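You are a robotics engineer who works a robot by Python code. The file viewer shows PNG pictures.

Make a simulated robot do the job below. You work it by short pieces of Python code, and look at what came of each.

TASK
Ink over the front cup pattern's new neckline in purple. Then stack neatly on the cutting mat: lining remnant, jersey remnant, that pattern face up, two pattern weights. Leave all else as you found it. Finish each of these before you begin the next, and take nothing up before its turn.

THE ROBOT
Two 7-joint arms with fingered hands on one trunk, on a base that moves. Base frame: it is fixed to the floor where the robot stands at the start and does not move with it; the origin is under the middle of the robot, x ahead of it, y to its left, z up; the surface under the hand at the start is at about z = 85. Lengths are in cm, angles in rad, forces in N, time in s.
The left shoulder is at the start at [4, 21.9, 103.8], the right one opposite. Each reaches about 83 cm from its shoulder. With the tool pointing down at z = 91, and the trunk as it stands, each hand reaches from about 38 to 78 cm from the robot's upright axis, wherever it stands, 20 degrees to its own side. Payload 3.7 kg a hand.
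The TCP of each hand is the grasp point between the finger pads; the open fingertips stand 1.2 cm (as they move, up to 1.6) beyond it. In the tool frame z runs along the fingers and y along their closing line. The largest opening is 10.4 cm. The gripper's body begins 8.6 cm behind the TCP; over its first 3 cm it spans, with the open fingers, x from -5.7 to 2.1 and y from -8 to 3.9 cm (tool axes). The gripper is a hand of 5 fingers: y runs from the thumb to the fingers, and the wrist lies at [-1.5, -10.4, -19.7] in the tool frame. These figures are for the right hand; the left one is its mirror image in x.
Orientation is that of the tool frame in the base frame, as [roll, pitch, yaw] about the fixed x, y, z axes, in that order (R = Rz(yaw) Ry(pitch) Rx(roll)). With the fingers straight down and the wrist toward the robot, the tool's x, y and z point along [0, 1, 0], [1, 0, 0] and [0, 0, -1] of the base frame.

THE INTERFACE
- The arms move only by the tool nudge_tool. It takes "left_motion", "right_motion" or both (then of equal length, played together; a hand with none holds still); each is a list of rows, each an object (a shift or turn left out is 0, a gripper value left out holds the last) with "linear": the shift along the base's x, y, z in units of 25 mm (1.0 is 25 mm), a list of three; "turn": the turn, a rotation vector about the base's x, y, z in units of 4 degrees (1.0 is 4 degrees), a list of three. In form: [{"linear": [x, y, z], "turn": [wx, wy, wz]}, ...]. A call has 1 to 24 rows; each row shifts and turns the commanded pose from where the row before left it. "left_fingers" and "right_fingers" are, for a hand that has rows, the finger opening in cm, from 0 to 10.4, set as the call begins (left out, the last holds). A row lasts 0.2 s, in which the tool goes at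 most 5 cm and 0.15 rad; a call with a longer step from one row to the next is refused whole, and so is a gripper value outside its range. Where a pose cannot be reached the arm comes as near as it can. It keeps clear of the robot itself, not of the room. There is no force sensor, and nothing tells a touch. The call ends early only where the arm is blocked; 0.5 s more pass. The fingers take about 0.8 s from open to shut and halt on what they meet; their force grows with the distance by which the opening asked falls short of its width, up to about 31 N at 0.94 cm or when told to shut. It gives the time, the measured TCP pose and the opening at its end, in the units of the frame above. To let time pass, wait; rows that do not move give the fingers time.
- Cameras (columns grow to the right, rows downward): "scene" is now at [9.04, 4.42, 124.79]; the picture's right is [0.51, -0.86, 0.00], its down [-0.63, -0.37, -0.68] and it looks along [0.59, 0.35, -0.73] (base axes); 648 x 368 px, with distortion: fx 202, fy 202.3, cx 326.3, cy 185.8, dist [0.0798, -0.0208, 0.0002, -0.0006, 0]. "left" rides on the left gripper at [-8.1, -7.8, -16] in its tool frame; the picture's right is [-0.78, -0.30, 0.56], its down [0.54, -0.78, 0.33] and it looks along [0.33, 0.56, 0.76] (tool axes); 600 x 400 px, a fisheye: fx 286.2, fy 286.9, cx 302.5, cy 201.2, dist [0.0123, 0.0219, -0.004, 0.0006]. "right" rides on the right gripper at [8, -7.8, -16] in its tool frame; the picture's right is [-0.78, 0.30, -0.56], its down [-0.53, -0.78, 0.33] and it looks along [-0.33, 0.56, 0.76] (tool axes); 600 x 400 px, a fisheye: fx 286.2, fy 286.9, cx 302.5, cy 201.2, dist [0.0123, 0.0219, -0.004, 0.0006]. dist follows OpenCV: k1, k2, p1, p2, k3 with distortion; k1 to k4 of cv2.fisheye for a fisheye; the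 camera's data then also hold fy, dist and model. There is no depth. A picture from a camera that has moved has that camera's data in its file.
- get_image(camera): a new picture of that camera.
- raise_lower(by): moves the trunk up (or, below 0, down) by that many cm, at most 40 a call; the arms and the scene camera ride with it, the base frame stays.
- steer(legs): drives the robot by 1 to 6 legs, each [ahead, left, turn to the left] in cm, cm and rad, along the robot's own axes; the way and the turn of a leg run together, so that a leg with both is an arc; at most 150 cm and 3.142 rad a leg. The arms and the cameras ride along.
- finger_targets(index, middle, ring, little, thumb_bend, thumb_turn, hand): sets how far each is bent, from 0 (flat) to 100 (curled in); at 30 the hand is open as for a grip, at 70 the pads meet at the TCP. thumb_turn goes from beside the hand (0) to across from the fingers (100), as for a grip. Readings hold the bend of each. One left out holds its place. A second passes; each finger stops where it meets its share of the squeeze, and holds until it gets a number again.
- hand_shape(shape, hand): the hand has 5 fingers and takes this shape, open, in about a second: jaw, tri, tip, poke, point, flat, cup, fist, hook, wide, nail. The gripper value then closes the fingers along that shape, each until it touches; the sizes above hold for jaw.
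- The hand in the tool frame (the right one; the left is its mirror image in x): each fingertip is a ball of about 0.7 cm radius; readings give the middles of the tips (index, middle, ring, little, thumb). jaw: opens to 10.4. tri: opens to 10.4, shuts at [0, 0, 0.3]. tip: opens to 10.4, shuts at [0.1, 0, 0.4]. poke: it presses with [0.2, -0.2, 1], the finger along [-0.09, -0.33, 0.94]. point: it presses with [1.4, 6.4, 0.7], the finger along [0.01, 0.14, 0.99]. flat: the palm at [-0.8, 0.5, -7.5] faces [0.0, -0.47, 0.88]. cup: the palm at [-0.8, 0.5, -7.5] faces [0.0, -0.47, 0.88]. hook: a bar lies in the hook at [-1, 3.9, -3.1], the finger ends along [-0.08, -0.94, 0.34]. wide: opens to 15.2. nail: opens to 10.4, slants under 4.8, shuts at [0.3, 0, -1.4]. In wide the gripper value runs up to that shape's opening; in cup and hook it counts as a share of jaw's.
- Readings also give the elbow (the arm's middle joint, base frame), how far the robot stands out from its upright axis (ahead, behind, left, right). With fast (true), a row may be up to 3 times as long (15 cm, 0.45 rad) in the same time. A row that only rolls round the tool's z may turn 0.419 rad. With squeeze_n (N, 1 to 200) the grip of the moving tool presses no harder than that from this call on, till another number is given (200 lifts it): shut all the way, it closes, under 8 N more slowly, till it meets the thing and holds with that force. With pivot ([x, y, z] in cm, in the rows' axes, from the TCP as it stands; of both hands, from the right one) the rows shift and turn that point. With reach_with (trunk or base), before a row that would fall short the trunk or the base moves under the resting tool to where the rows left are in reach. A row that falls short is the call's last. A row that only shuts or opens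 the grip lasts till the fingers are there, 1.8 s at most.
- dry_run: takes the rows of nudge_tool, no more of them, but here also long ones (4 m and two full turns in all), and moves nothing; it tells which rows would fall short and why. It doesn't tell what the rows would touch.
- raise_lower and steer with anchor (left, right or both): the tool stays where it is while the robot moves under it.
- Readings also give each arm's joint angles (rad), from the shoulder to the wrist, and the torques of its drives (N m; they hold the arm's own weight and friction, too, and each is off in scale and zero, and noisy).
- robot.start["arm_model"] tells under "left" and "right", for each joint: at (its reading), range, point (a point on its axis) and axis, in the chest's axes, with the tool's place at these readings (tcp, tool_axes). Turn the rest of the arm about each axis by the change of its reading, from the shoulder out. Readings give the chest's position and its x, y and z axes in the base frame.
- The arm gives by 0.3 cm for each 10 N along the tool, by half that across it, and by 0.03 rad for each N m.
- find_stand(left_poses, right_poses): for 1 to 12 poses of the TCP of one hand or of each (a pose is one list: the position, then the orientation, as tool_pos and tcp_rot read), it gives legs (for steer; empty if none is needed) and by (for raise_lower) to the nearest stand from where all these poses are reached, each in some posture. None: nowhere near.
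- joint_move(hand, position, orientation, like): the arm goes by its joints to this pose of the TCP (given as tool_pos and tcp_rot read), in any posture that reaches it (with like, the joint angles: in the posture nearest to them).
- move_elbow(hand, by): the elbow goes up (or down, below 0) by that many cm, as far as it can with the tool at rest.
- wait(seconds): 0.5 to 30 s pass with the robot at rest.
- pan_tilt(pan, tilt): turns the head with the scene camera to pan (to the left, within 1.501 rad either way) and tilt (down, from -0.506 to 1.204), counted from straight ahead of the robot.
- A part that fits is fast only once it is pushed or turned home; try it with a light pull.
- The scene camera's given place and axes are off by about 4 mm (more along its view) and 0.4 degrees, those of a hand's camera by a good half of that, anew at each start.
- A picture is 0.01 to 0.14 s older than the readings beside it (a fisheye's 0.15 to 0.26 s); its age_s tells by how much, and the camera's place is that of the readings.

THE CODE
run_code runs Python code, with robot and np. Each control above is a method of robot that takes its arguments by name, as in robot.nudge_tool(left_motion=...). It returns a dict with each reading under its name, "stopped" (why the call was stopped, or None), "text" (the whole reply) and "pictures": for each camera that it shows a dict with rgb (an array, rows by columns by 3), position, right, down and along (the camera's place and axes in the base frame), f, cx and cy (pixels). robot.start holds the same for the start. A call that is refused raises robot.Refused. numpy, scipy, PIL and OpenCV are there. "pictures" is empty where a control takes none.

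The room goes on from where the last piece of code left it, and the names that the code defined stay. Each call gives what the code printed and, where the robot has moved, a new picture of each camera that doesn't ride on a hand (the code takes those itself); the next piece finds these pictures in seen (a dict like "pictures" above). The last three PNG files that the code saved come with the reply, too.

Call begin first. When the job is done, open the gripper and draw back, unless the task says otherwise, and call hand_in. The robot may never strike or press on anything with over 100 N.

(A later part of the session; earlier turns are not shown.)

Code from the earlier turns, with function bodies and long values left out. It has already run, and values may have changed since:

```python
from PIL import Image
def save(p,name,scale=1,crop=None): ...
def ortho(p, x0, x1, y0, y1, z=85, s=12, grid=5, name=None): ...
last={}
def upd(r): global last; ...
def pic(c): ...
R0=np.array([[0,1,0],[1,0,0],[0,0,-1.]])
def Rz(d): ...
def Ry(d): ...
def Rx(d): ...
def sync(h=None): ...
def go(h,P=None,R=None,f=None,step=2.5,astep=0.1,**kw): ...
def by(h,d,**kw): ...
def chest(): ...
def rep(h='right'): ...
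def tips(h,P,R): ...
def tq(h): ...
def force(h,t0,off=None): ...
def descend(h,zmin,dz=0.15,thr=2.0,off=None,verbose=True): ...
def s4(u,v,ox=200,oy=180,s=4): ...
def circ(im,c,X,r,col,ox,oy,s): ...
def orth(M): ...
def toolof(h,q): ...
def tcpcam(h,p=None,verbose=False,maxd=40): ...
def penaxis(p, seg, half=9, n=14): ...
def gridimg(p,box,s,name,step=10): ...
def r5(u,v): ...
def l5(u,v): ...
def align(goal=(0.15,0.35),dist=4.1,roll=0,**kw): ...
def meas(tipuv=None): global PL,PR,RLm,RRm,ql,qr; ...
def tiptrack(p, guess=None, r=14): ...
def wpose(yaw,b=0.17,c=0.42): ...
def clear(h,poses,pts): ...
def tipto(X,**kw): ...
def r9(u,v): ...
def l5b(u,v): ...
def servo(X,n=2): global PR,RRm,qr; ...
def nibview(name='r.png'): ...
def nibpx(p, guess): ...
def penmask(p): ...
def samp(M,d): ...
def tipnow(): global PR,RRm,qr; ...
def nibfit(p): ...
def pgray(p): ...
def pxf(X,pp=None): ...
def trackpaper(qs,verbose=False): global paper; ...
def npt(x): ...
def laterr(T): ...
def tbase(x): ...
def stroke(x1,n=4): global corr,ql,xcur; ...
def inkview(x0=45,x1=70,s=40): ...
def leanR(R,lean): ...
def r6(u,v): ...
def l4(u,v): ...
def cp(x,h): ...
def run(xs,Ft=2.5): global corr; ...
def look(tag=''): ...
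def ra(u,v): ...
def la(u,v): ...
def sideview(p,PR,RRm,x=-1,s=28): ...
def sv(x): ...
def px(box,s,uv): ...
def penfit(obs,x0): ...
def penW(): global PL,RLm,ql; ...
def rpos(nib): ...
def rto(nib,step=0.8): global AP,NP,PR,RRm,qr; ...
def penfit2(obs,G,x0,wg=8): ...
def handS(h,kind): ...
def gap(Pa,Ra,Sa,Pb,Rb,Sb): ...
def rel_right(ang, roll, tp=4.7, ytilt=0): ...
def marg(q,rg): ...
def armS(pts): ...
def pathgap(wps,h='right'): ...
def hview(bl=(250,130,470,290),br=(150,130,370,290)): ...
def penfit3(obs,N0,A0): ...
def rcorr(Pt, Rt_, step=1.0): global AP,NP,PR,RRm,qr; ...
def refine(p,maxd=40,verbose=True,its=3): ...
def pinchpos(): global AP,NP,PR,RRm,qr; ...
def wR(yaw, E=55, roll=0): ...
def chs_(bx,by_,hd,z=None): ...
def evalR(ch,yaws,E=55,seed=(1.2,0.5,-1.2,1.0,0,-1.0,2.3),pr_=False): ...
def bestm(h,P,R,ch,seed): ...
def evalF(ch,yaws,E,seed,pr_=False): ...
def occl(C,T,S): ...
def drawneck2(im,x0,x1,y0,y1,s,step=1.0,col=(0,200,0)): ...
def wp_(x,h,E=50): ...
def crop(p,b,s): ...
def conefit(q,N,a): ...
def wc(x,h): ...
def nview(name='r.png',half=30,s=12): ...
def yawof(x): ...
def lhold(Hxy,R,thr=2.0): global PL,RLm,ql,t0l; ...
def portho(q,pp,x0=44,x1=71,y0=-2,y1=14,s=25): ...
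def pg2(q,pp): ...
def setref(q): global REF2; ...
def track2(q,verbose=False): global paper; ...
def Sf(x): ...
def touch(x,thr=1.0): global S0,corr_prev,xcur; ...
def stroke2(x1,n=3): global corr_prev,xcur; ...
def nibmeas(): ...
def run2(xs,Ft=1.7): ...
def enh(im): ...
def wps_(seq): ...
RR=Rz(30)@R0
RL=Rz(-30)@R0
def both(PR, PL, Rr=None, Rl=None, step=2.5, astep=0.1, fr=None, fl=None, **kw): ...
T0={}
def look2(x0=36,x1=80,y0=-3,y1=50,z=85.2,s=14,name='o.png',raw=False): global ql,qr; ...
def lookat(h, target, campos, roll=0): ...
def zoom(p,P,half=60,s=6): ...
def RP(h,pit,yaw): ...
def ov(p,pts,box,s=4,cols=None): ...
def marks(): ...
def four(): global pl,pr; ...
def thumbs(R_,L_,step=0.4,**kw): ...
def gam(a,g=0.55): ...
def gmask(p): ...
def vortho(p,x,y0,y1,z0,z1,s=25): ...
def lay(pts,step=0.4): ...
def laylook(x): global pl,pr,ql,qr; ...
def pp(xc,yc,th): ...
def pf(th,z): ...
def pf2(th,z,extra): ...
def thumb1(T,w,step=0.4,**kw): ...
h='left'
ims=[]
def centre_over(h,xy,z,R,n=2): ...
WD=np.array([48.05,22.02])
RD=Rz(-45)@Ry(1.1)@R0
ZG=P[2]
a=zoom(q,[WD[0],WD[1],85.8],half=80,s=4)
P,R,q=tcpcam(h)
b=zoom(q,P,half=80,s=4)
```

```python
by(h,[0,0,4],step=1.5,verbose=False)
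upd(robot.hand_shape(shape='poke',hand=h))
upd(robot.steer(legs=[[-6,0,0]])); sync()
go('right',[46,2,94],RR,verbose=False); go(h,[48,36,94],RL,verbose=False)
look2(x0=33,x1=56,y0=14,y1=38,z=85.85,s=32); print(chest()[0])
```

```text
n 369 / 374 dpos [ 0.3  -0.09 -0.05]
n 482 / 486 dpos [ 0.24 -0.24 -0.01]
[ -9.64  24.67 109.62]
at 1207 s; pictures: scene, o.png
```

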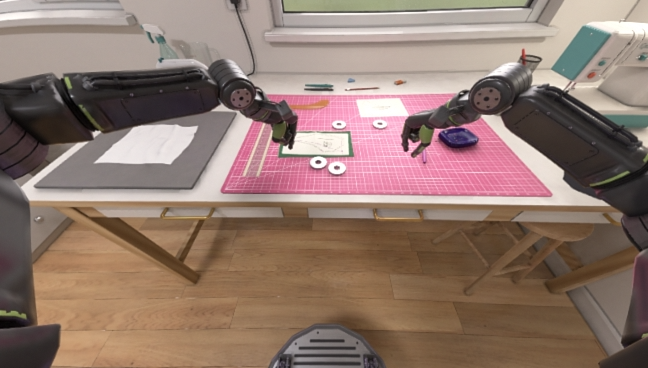

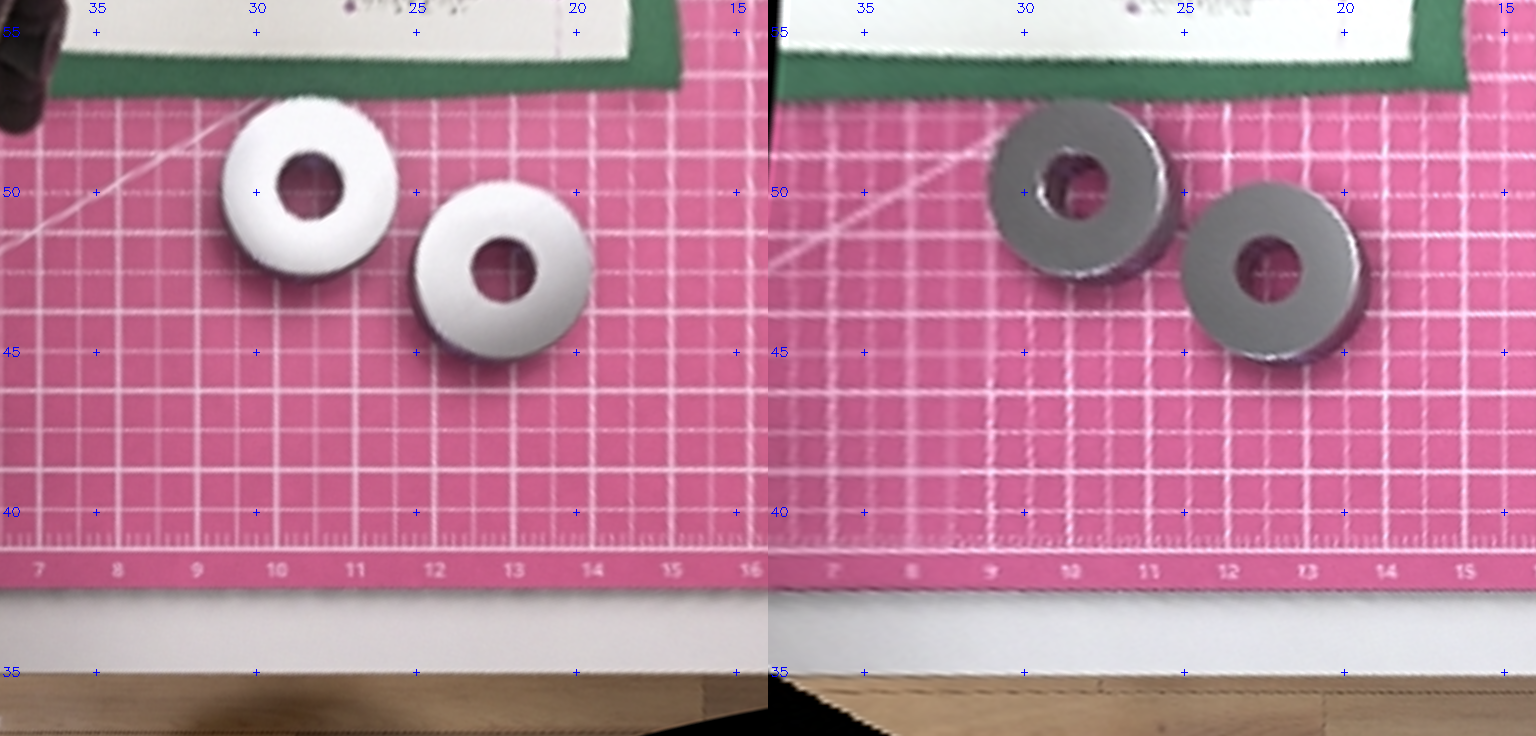

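```python
def tipcam(h,k=0):
    P,R,q=tcpcam(h); return tips(h,P,R)[k]
def slide(h,A,B):
    go(h,[A[0]-0.1,A[1]+0.3,89],verbose=False); go(h,[A[0]-0.1,A[1]+0.3,87.3],step=0.8,verbose=False)
    t=tipcam(h); by(h,[A[0]-t[0],A[1]-t[1],0],verbose=False); t=tipcam(h); print('tip',t)
    by(h,[0,0,86.08-t[2]],step=0.3,verbose=False); t=tipcam(h); print('in hole',t)
    d=np.array(B)-np.array(A); d=d/np.linalg.norm(d); tgt=np.array(B)+0.4*d
    by(h,[tgt[0]-t[0]+1.5,tgt[1]-t[1],0],step=0.5,verbose=False); t=tipcam(h); print('nearly',t)
    by(h,[B[0]-0.4-t[0],0,86.03-t[2]],step=0.25,verbose=False); print('end',tipcam(h))
    by(h,[0.3,0,0],verbose=False); by(h,[0,0,2],step=0.5,verbose=False)
slide(h,[47.6,22.3],[37.0,25.5])
slide(h,[50.2,28.35],[37.0,35])
go(h,[42,42,94],verbose=False); go('right',[42,10,94],verbose=False)
look2(x0=30,x1=56,y0=16,y1=42,z=85.8,s=30)
```

```text
tip [47.69 22.26 86.79]
in hole [47.65 22.34 86.19]
nearly [37.8  25.78 86.22]
end [36.73 25.8  85.97]
tip [50.21 28.38 86.67]
in hole [50.16 28.28 86.12]
nearly [38.26 35.45 86.13]
end [36.62 35.49 86.05]
n 295 / 298 dpos [ 0.19 -0.06 -0.02]
n 392 / 399 dpos [ 0.   -0.25  0.07]
at 1236 s; pictures: scene, o.png
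```

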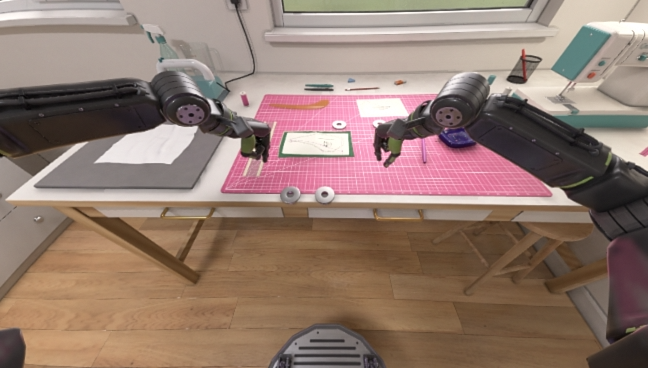

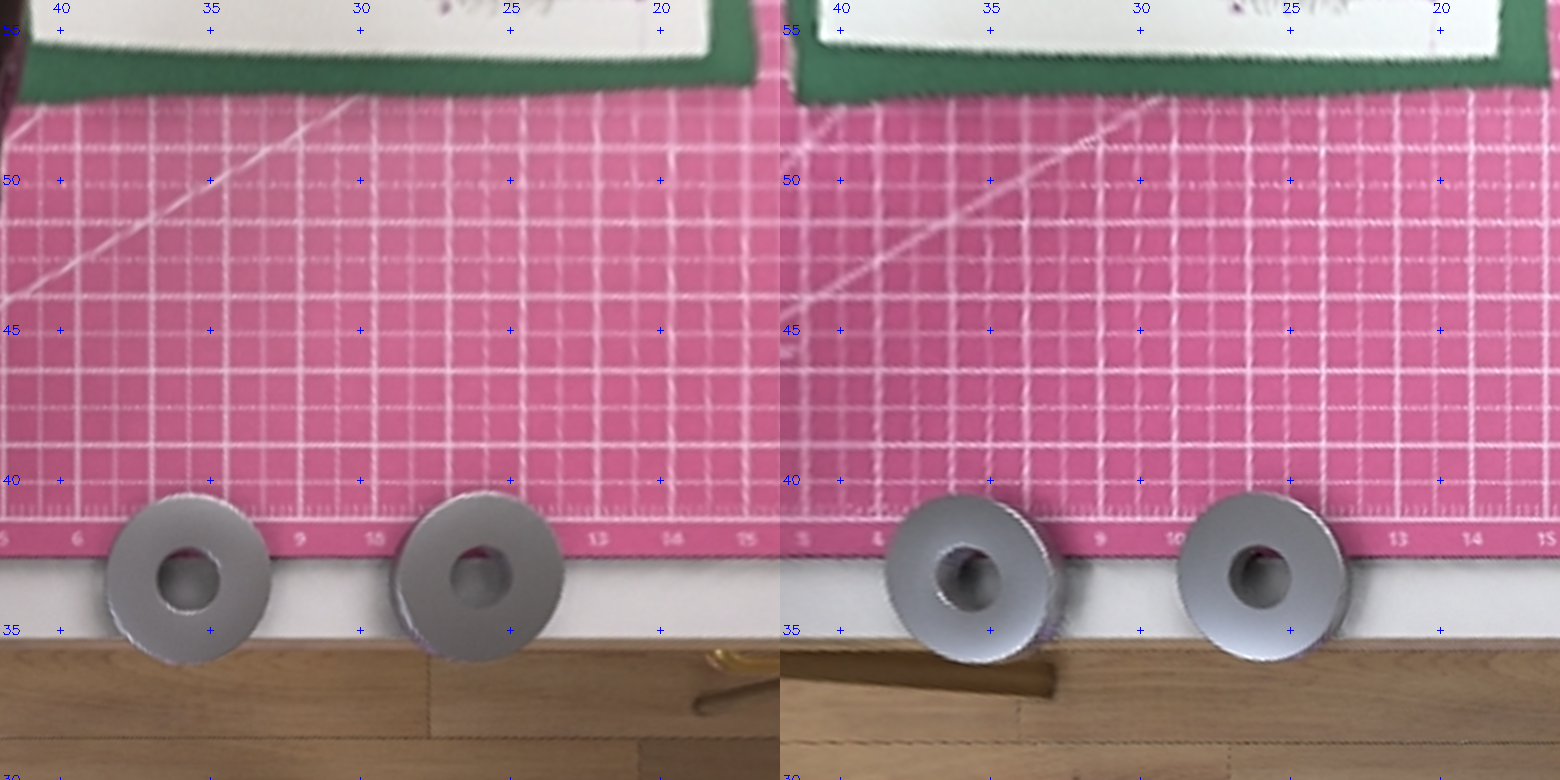

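```python
upd(robot.hand_shape(shape='tri',hand=h)); sync(h)
RW_=Rz(-10)@Ry(-6.7)@R0
go('right',[42,4,92],verbose=False)
def pickw(xy):
    global ZG,OFFW
    go(h,[xy[0]-0.3,xy[1]+0.15,91],RW_,f=6.8,squeeze_n=12,verbose=False); go(h,[xy[0]-0.3,xy[1]+0.15,87.4],step=1.2,verbose=False)
    centre_over(h,np.array(xy)+[-0.12,0],87.3,RW_)
    by(h,[0,0,-1.0],step=0.35,verbose=False); T0[h]=tq(h); print(descend(h,85.3,dz=0.1,thr=1.8,off=[4,-0.7,0]))
    by(h,[0,0,0.2],verbose=False)
    P,R,q=tcpcam(h); print(P,tips(h,P,R)[[0,1,4]]); a=zoom(q,[xy[0],xy[1],85.7],half=70,s=4)
    go(h,None,None,f=0,squeeze_n=12); upd(robot.wait(seconds=0.7)); rep(h)
    P,R,q=tcpcam(h); print('grip',P,tips(h,P,R)[[0,1,4]]); ZG=P[2]; b=zoom(q,[xy[0],xy[1],85.7],half=70,s=4)
    by(h,[0.3,0,1.2],step=0.3); rep(h); upd(robot.wait(seconds=1)); rep(h)
    P,R,q=tcpcam(h); c=zoom(q,P+[0,0,-0.2],half=70,s=4); print(P)
    Image.fromarray(np.hstack([a,b,c])).save('z.png'); p=pic('right'); Image.fromarray(zoom(p,P,half=60,s=7)).save('r.png')
pickw([36.77,26.0])
```

```text
over [36.68 26.02 87.17]
cmd z 86.20 read 86.20 F [-0.38  0.16  0.18]
cmd z 86.10 read 85.92 F [-0.04 -0.19  0.  ]
cmd z 86.00 read 85.88 F [-0.69  0.27  1.63]
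cmd z 85.90 read 85.87 F [-2.07  0.94  3.31]
True
[36.66 26.05 85.92] [[40.55 24.51 86.03]
 [40.85 26.3  86.07]
 [32.56 26.76 85.1 ]]
left at [36.53 26.07 86.23] err [0.14 0.01 0.13] aerr [-0.1  -0.25 -0.07] w 5.21 t 1247.4
w 4.78 bend [53.0, 55.0, 96.0, 97.0, 51.0, 100.0] tips [[-0.85, 2.99, 0.43], [0.88, 2.77, 0.45], [2.53, -0.7, -5.69], [3.74, -0.78, -6.39], [0.03, -3.4, 0.3]] tq [12.43, -1.08, 4.37, 0.52, -0.26, -0.06, -0.04]
grip [36.8  26.06 86.05] [[39.63 24.7  85.99]
 [39.72 26.44 85.94]
 [33.52 26.67 85.34]]
left at [36.75 26.14 87.25] err [ 0.05  0.08 -0.05] aerr [ 0.06  0.01 -0.02] w 4.48 t 1249.5
w 4.48 bend [54.0, 55.0, 100.0, 100.0, 51.0, 100.0] tips [[-0.97, 2.93, 0.41], [0.87, 2.57, 0.41], [2.6, -0.52, -6.6], [3.75, -0.52, -7.11], [-0.02, -3.51, 0.24]] tq [15.31, 0.07, 5.87, 0.0, -0.99, -0.31, -0.04]
w 4.48 bend [54.0, 55.0, 100.0, 100.0, 51.0, 100.0] tips [[-0.9, 2.82, 0.36], [0.87, 2.57, 0.41], [2.6, -0.52, -6.6], [3.75, -0.52, -7.11], [-0.02, -3.51, 0.24]] tq [14.75, -0.6, 6.07, -0.5, -1.01, -0.22, -0.04]
[36.98 26.07 87.1 ]
at 1251 s; pictures: scene, z.png, r.png
```

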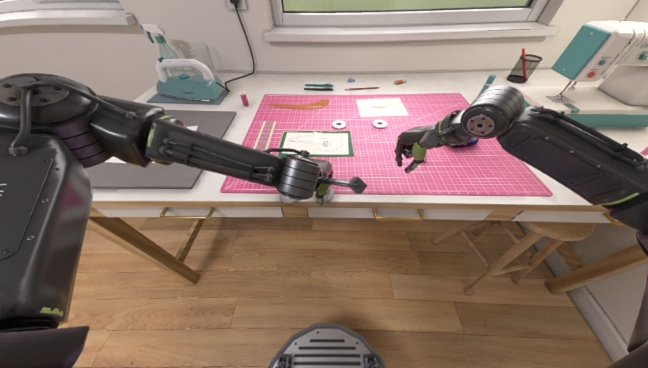

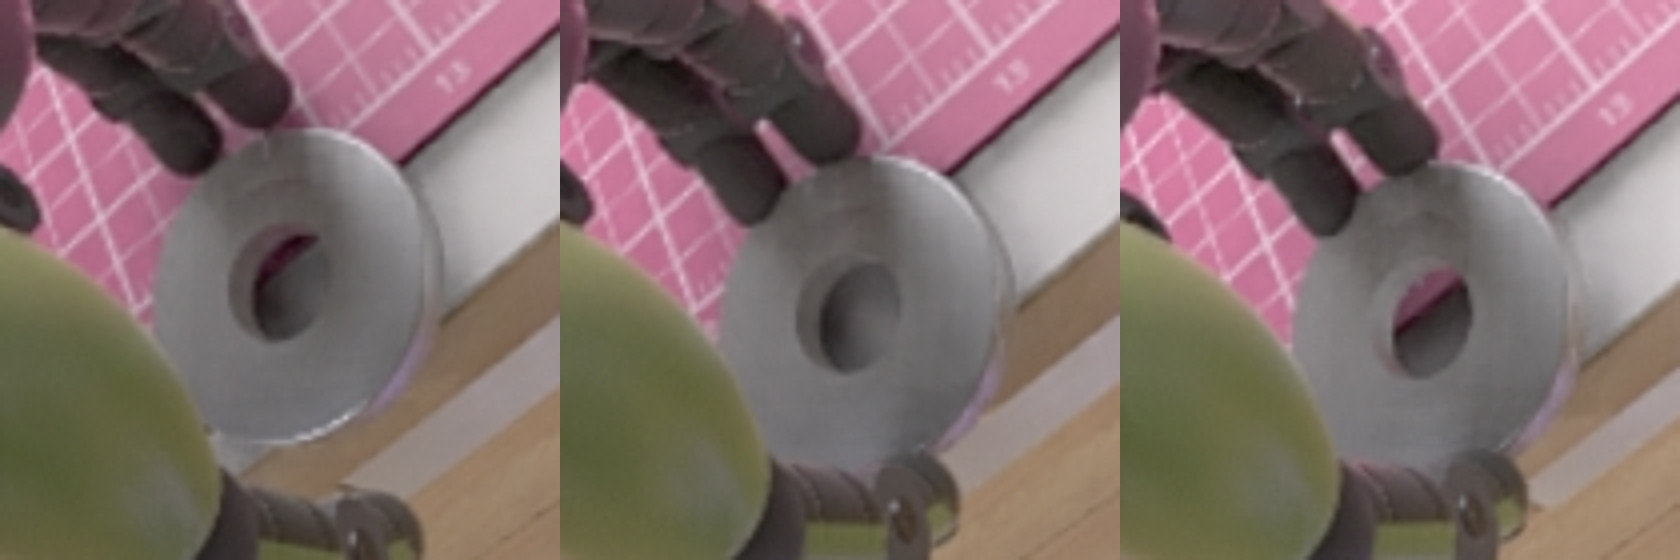

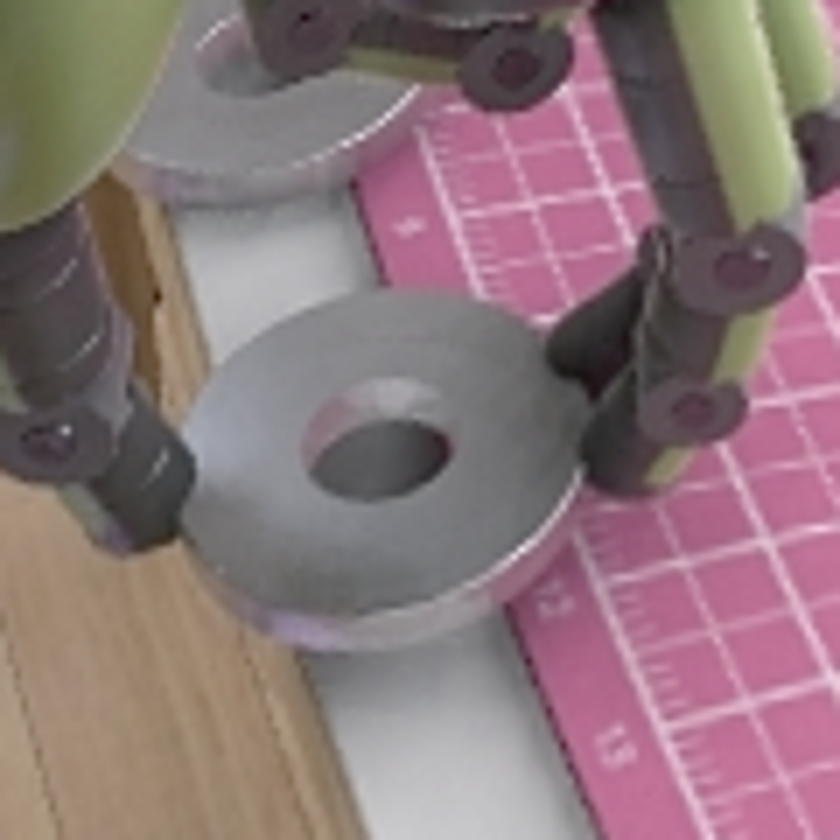

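```python
RWl=Rz(-10)@Ry(-2)@R0
go(h,[41,26.1,87.6],step=0.8,verbose=False); go(h,[47,26.1,87.7],RWl,step=0.8); rep(h)
go('right',[53,6,89],Rx(15)@Rz(20)@R0,verbose=False)
P,R,ql=tcpcam(h); qr=refine(pic('right')); print(P, tips(h,P,R)[[0,1,4]])
z=P[2]-0.3
Image.fromarray(np.hstack([ortho(ql,P[0]-5,P[0]+5,P[1]-5,P[1]+5,z=z,s=70,grid=1),ortho(qr,P[0]-5,P[0]+5,P[1]-5,P[1]+5,z=z,s=70,grid=1)])).save('o.png')
Image.fromarray(zoom(qr,P,half=60,s=7)).save('r.png'); print(z,ql['position'],qr['position'])
```

```text
left at [46.97 26.15 87.64] err [-0.03  0.05 -0.06] aerr [ 0.2  -0.19 -0.07] w 4.45 t 1254.6
w 4.45 bend [54.0, 55.0, 100.0, 100.0, 51.0, 100.0] tips [[-0.9, 2.82, 0.36], [0.87, 2.57, 0.41], [2.6, -0.52, -6.6], [3.75, -0.52, -7.11], [-0.02, -3.51, 0.24]] tq [17.85, -0.73, 6.33, -0.92, -0.85, 0.18, -0.03]
n 380 / 394 dpos [-0.11 -0.36 -0.15]
[47.39 26.18 87.49] [[50.02 24.8  87.22]
 [50.08 26.59 87.16]
 [43.94 26.78 87.14]]
87.18861074043218 [ 37.78  19.62 103.21] [ 43.13   6.62 105.47]
at 1257 s; pictures: scene, o.png, r.png
```

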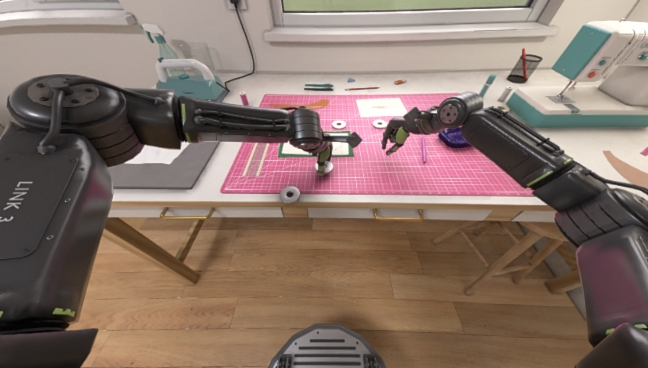

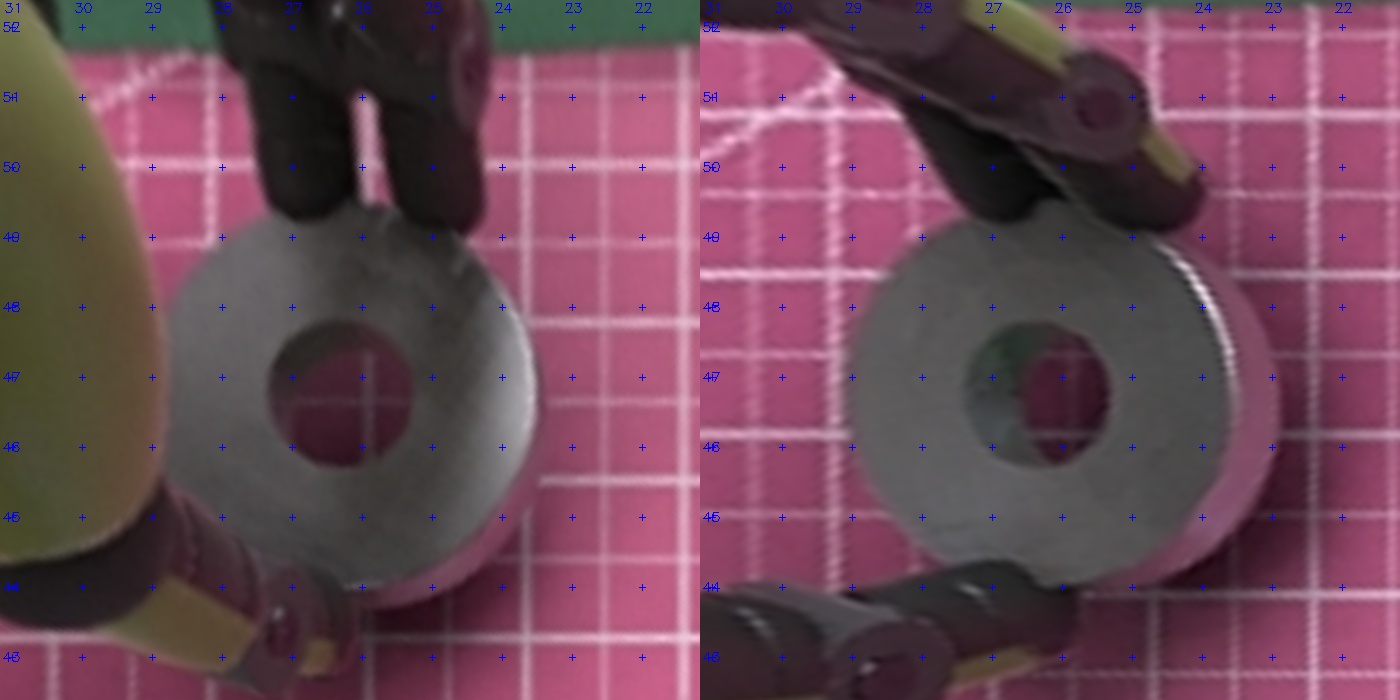

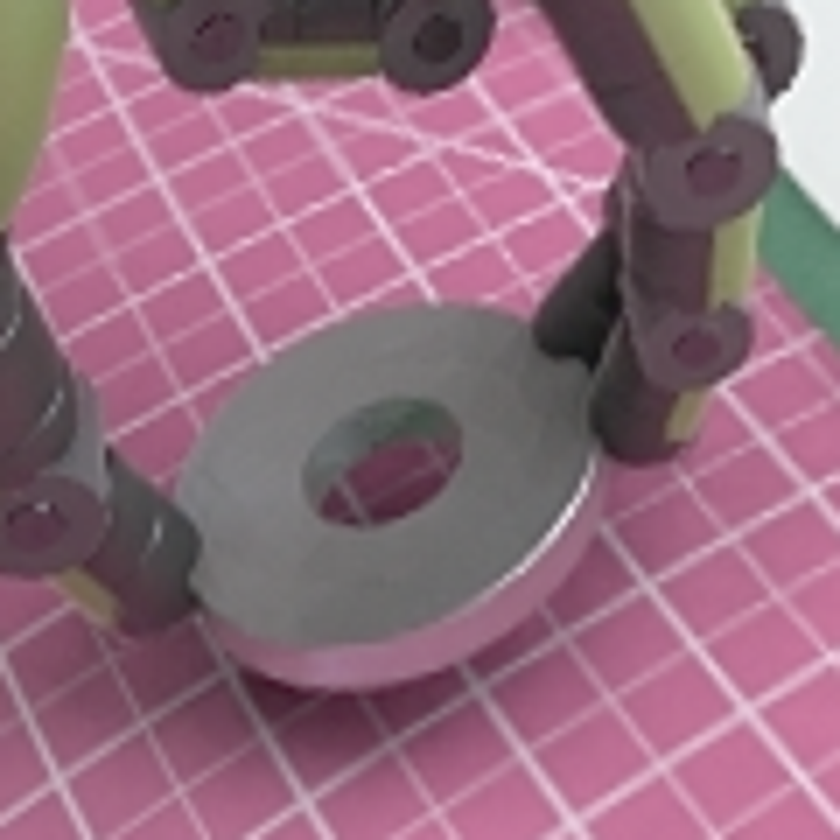

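```python
RWp=Rz(-10)@Ry(-0.3)@R0
def placew(xy,offw):
    tgt=np.array(xy)-np.array(offw)
    go(h,[tgt[0]-0.35,tgt[1]+0.05,87.8],RWp,step=0.8,verbose=False)
    centre_over(h,tgt,87.8,RWp); rep(h)
    by(h,[0,0,-0.55],step=0.3,verbose=False); T0[h]=tq(h); print(descend(h,86.3,dz=0.1,thr=1.6))
    P,R,q=tcpcam(h); print('down',P,tips(h,P,R)[[0,1,4]]); return q
go('right',[58,6,90],verbose=False)
ql=placew([60.75,26.0],[-0.65,0.15]); qr=refine(pic('right'))
Image.fromarray(np.hstack([zoom(ql,[60.75,26,86],half=100,s=4),zoom(qr,[60.75,26,86],half=100,s=4)])).save('z.png')
```

```text
over [61.36 25.88 87.63]
w 4.43 bend [53.0, 55.0, 100.0, 100.0, 52.0, 100.0] tips [[-0.83, 2.88, 0.33], [0.87, 2.6, 0.41], [2.6, -0.52, -6.6], [3.75, -0.52, -7.11], [0.11, -3.49, 0.25]] tq [20.59, -0.79, 3.6, -1.1, -0.45, 0.6, -0.05]
cmd z 87.05 read 87.03 F [-1.39  0.92  1.52]
cmd z 86.95 read 86.88 F [-1.17  0.83  1.42]
cmd z 86.85 read 86.84 F [-0.44  1.06  1.31]
cmd z 86.75 read 86.80 F [-1.05  0.89  1.24]
cmd z 86.65 read 86.67 F [-0.77  0.94  1.39]
cmd z 86.55 read 86.62 F [0.78 1.03 4.46]
True
down [61.42 25.75 86.47] [[64.03 24.37 86.01]
 [64.09 26.07 86.09]
 [58.03 26.36 86.08]]
n 420 / 434 dpos [ 0.19 -0.21 -0.04]
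at 1268 s; pictures: scene, z.png
```

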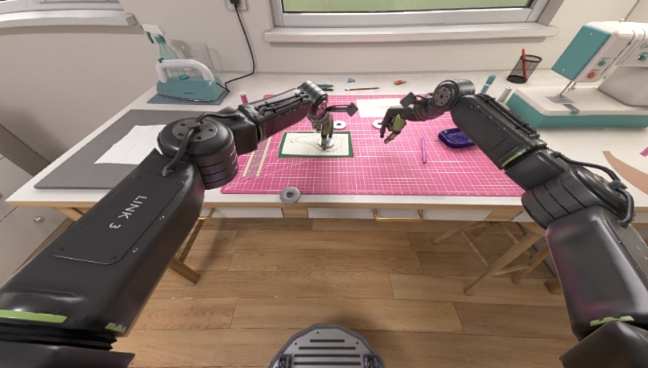

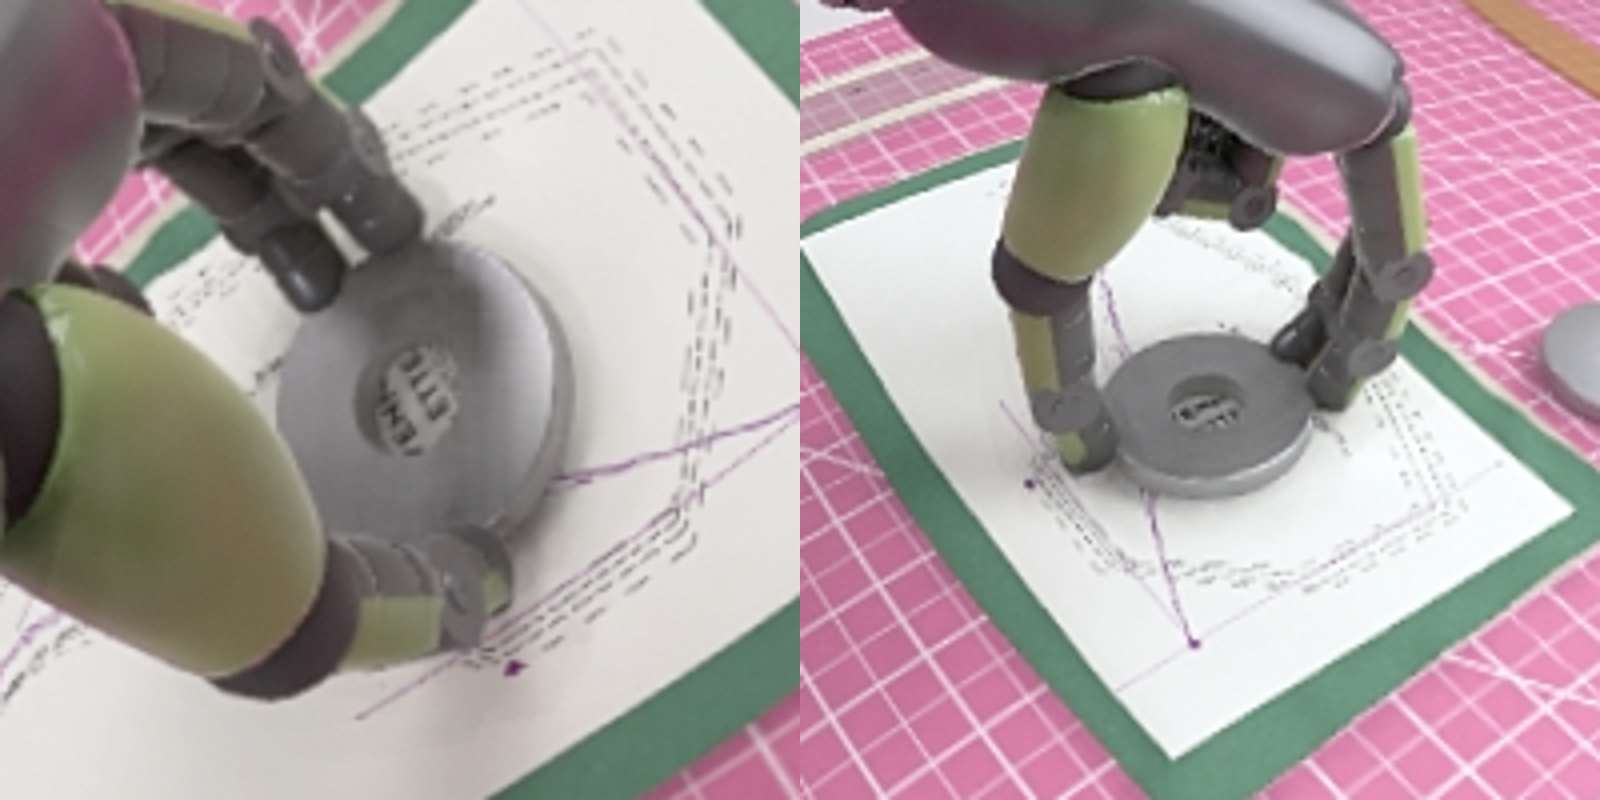

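```python
def release():
    by(h,[0,0,0.33],verbose=False); go(h,None,None,f=6.4,verbose=False); upd(robot.wait(seconds=0.5)); rep(h)
    by(h,[0,0,1.6],step=0.4,verbose=False); by(h,[0,0,3],step=1.5,verbose=False)
release()
go(h,[50,44,94],RL,verbose=False); go('right',[54,8,94],RR,verbose=False)
look2(x0=30,x1=72,y0=12,y1=46,z=85.8,s=22)
```

```text
w 6.54 bend [45.0, 45.0, 95.0, 96.0, 45.0, 99.0] tips [[-0.98, 3.86, 0.41], [0.9, 3.88, 0.35], [2.5, -0.69, -5.56], [3.6, -0.76, -6.2], [0.01, -4.04, 0.33]] tq [20.04, -0.65, 3.43, -0.74, -0.35, 0.58, -0.05]
n 337 / 342 dpos [ 0.23 -0.16 -0.1 ]
n 526 / 541 dpos [ 0.08 -0.04 -0.08]
at 1278 s; pictures: scene, o.png
```

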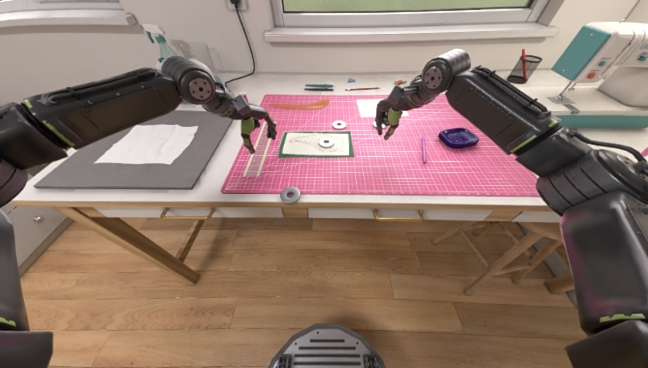

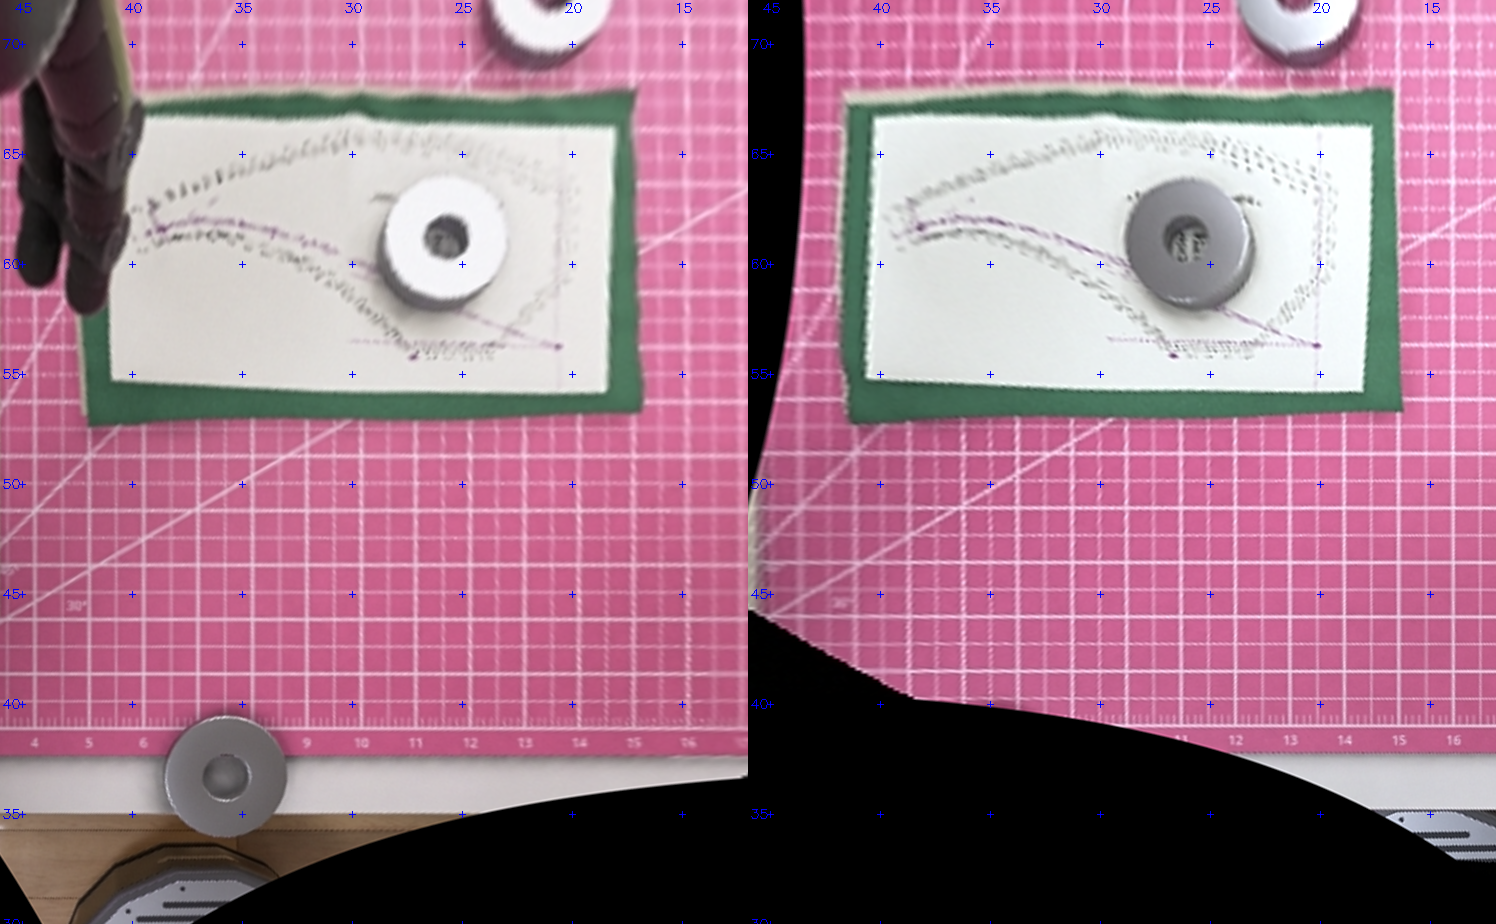

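```python
go('right',[42,14,92],verbose=False)
pickw([36.72,35.72])
```

```text
over [36.63 35.77 87.2 ]
cmd z 86.20 read 86.24 F [ 0.35 -0.05 -0.25]
cmd z 86.10 read 86.09 F [-0.09  0.19  0.13]
cmd z 86.00 read 86.04 F [ 1.7  -0.7  -0.77]
cmd z 85.90 read 86.03 F [ 1.23 -0.6   0.74]
cmd z 85.80 read 86.00 F [ 0.97 -0.05  2.59]
True
[36.65 35.68 85.89] [[40.47 34.04 85.93]
 [40.89 35.87 86.  ]
 [32.6  36.43 85.07]]
left at [36.3  35.71 86.14] err [-0.11  0.15  0.14] aerr [-0.25 -0.11 -0.24] w 4.81 t 1289.2
w 4.64 bend [52.0, 51.0, 100.0, 100.0, 53.0, 100.0] tips [[-0.93, 2.99, 0.34], [0.93, 3.21, 0.44], [2.36, -0.77, -6.31], [3.56, -0.72, -6.87], [-0.03, -3.11, 0.27]] tq [11.57, -0.85, 4.27, 0.96, -0.24, -0.12, -0.05]
grip [36.67 35.66 86.  ] [[39.46 34.21 86.02]
 [40.02 36.   85.95]
 [33.66 36.17 85.36]]
left at [36.64 35.61 87.17] err [-0.07  0.05 -0.03] aerr [-0.15  0.16 -0.19] w 4.63 t 1291.4
w 4.63 bend [52.0, 51.0, 100.0, 100.0, 53.0, 100.0] tips [[-0.84, 3.05, 0.44], [0.92, 3.15, 0.43], [2.51, -0.49, -6.62], [3.76, -0.51, -7.13], [-0.03, -3.11, 0.27]] tq [14.02, -0.3, 6.19, 0.86, -0.98, 0.03, -0.03]
w 4.63 bend [52.0, 51.0, 100.0, 100.0, 53.0, 100.0] tips [[-0.84, 3.05, 0.44], [0.92, 3.15, 0.43], [2.51, -0.49, -6.62], [3.76, -0.51, -7.13], [-0.03, -3.11, 0.27]] tq [13.5, -0.98, 6.38, 0.73, -1.03, 0.1, -0.03]
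[36.93 35.67 87.07]
at 1292 s; pictures: scene, z.png, r.png
```

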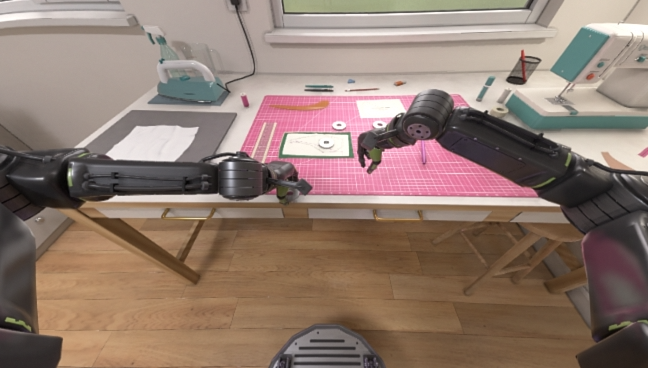

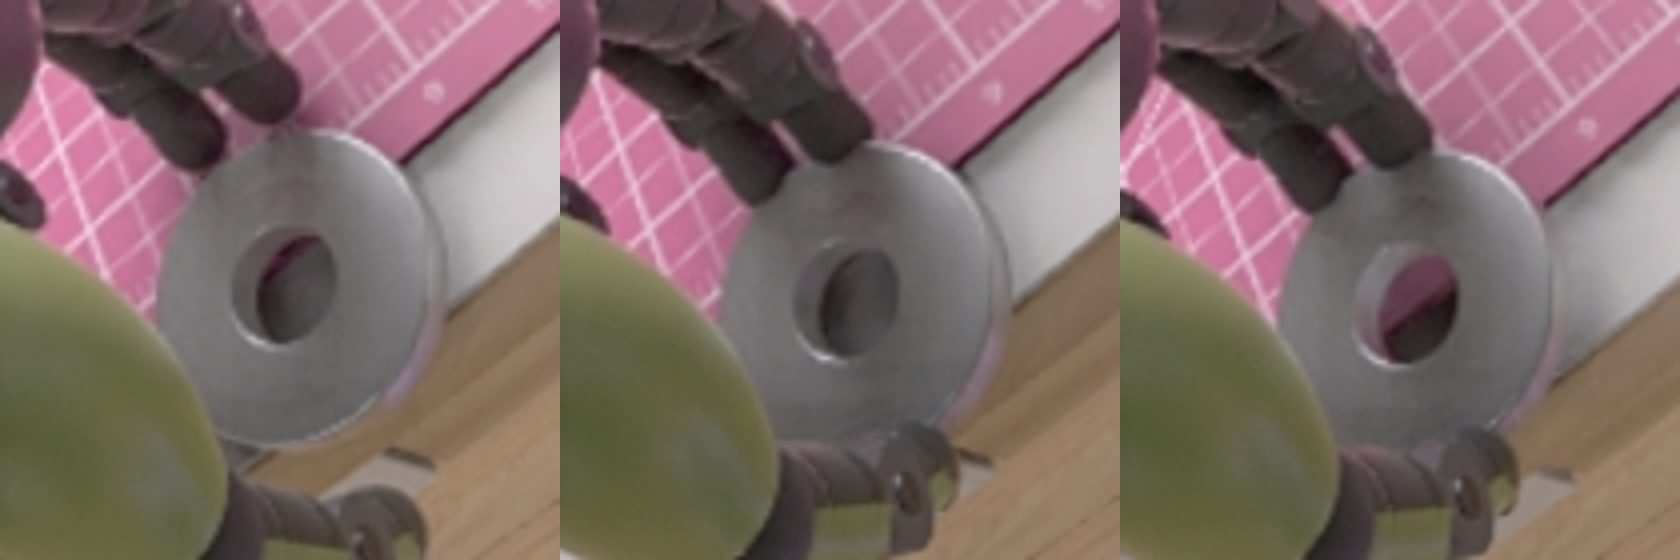

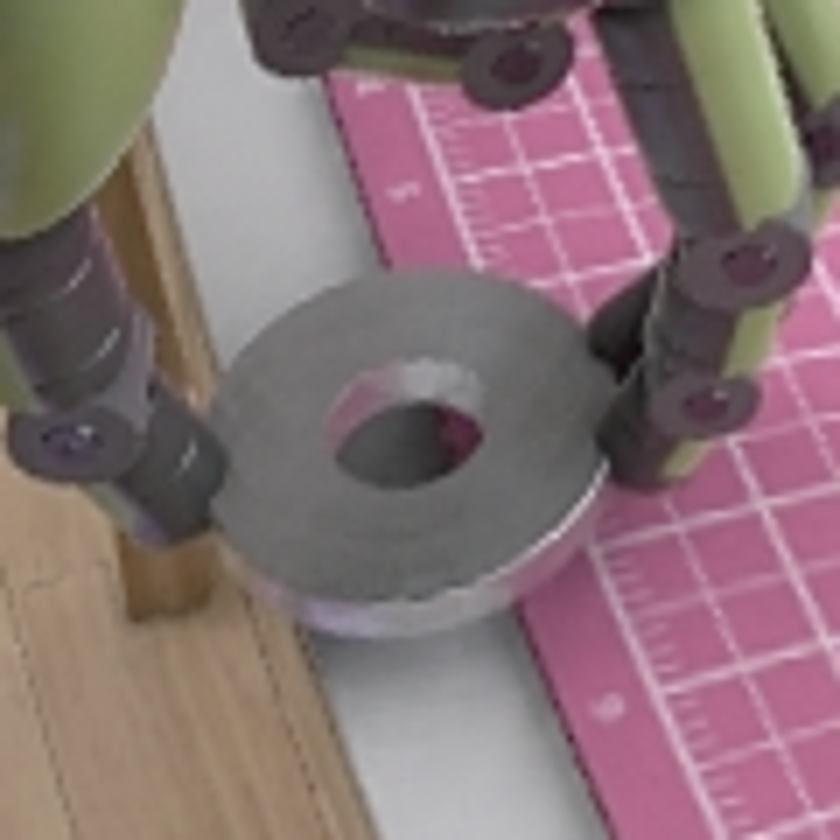

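```python
go(h,[41,35,87.6],step=0.8,verbose=False); go(h,[47,33.5,87.7],RWp,step=0.8); rep(h)
go('right',[53,13,89],Rx(15)@Rz(20)@R0,verbose=False)
P,R,ql=tcpcam(h); qr=refine(pic('right')); print(P, tips(h,P,R)[[0,1,4]])
z=P[2]-0.33
Image.fromarray(np.hstack([ortho(ql,P[0]-5,P[0]+5,P[1]-5,P[1]+5,z=z,s=70,grid=1),ortho(qr,P[0]-5,P[0]+5,P[1]-5,P[1]+5,z=z,s=70,grid=1)])).save('o.png')
```

```text
left at [46.97 33.58 87.66] err [-0.03  0.08 -0.04] aerr [-0.13 -0.06 -0.07] w 4.56 t 1296.1
w 4.56 bend [52.0, 51.0, 100.0, 100.0, 53.0, 100.0] tips [[-0.93, 3.03, 0.41], [0.92, 3.15, 0.43], [2.44, -0.35, -6.55], [3.76, -0.51, -7.13], [0.14, -3.16, 0.31]] tq [17.64, -0.3, 6.78, 0.12, -0.7, 0.29, -0.06]
n 303 / 312 dpos [-0.32  0.01 -0.02]
[47.31 33.68 87.47] [[50.13 32.23 87.09]
 [50.58 34.03 87.07]
 [44.31 34.24 87.19]]
at 1297 s; pictures: scene, o.png
```

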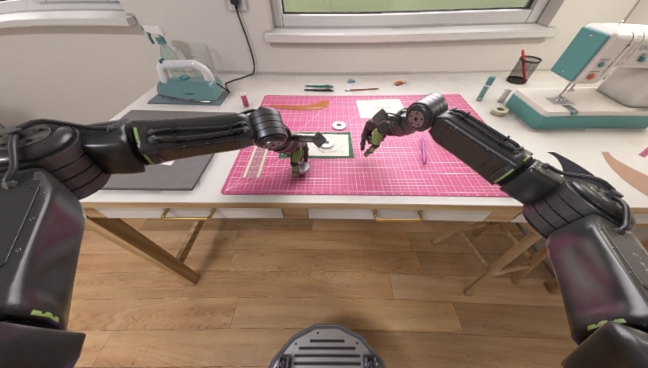

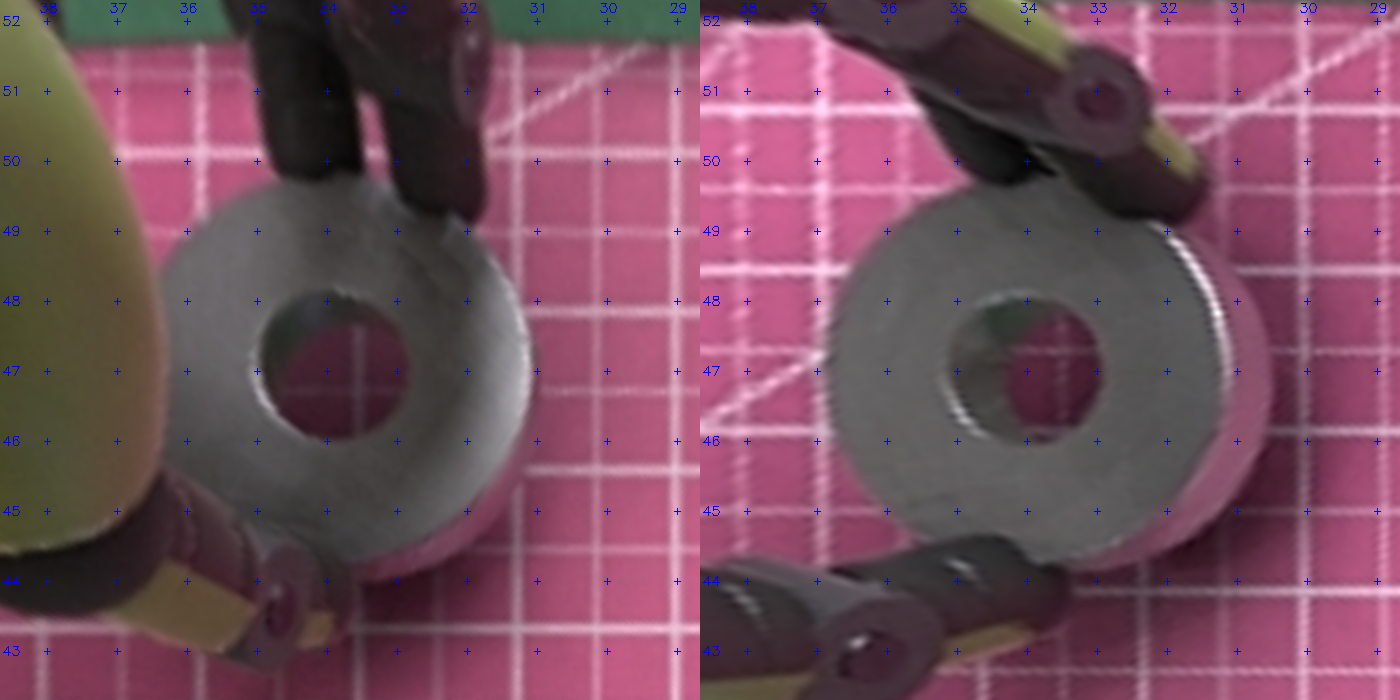

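```python
go('right',[58,10,91],verbose=False)
ql=placew([60.8,33.05],[-0.28,0.22]); qr=refine(pic('right'))
Image.fromarray(np.hstack([zoom(ql,[60.75,31,86],half=100,s=4),zoom(qr,[60.75,31,86],half=100,s=4)])).save('z.png')
```

```text
over [60.97 32.83 87.66]
w 4.59 bend [52.0, 52.0, 100.0, 100.0, 53.0, 100.0] tips [[-0.93, 3.03, 0.41], [0.92, 3.15, 0.43], [2.44, -0.35, -6.55], [3.76, -0.51, -7.13], [0.03, -3.06, 0.25]] tq [20.72, -1.49, 5.06, 0.34, -0.27, 0.69, -0.07]
cmd z 87.05 read 87.11 F [-0.71  0.13  0.52]
cmd z 86.95 read 86.99 F [-0.3   0.27  0.39]
cmd z 86.85 read 86.94 F [-0.14 -0.2   0.28]
cmd z 86.75 read 86.88 F [-0.14  0.09  0.28]
cmd z 86.65 read 86.77 F [-0.15  0.63  0.47]
cmd z 86.55 read 86.53 F [-0.11  0.05  0.69]
cmd z 86.45 read 86.50 F [ 1.11 -0.53  1.04]
cmd z 86.35 read 86.48 F [ 0.59 -0.18  3.37]
True
down [61.06 32.86 86.45] [[63.88 31.41 86.08]
 [64.32 33.21 86.05]
 [58.05 33.42 86.17]]
n 401 / 411 dpos [-0.02 -0.21 -0.01]
at 1310 s; pictures: scene, z.png
```

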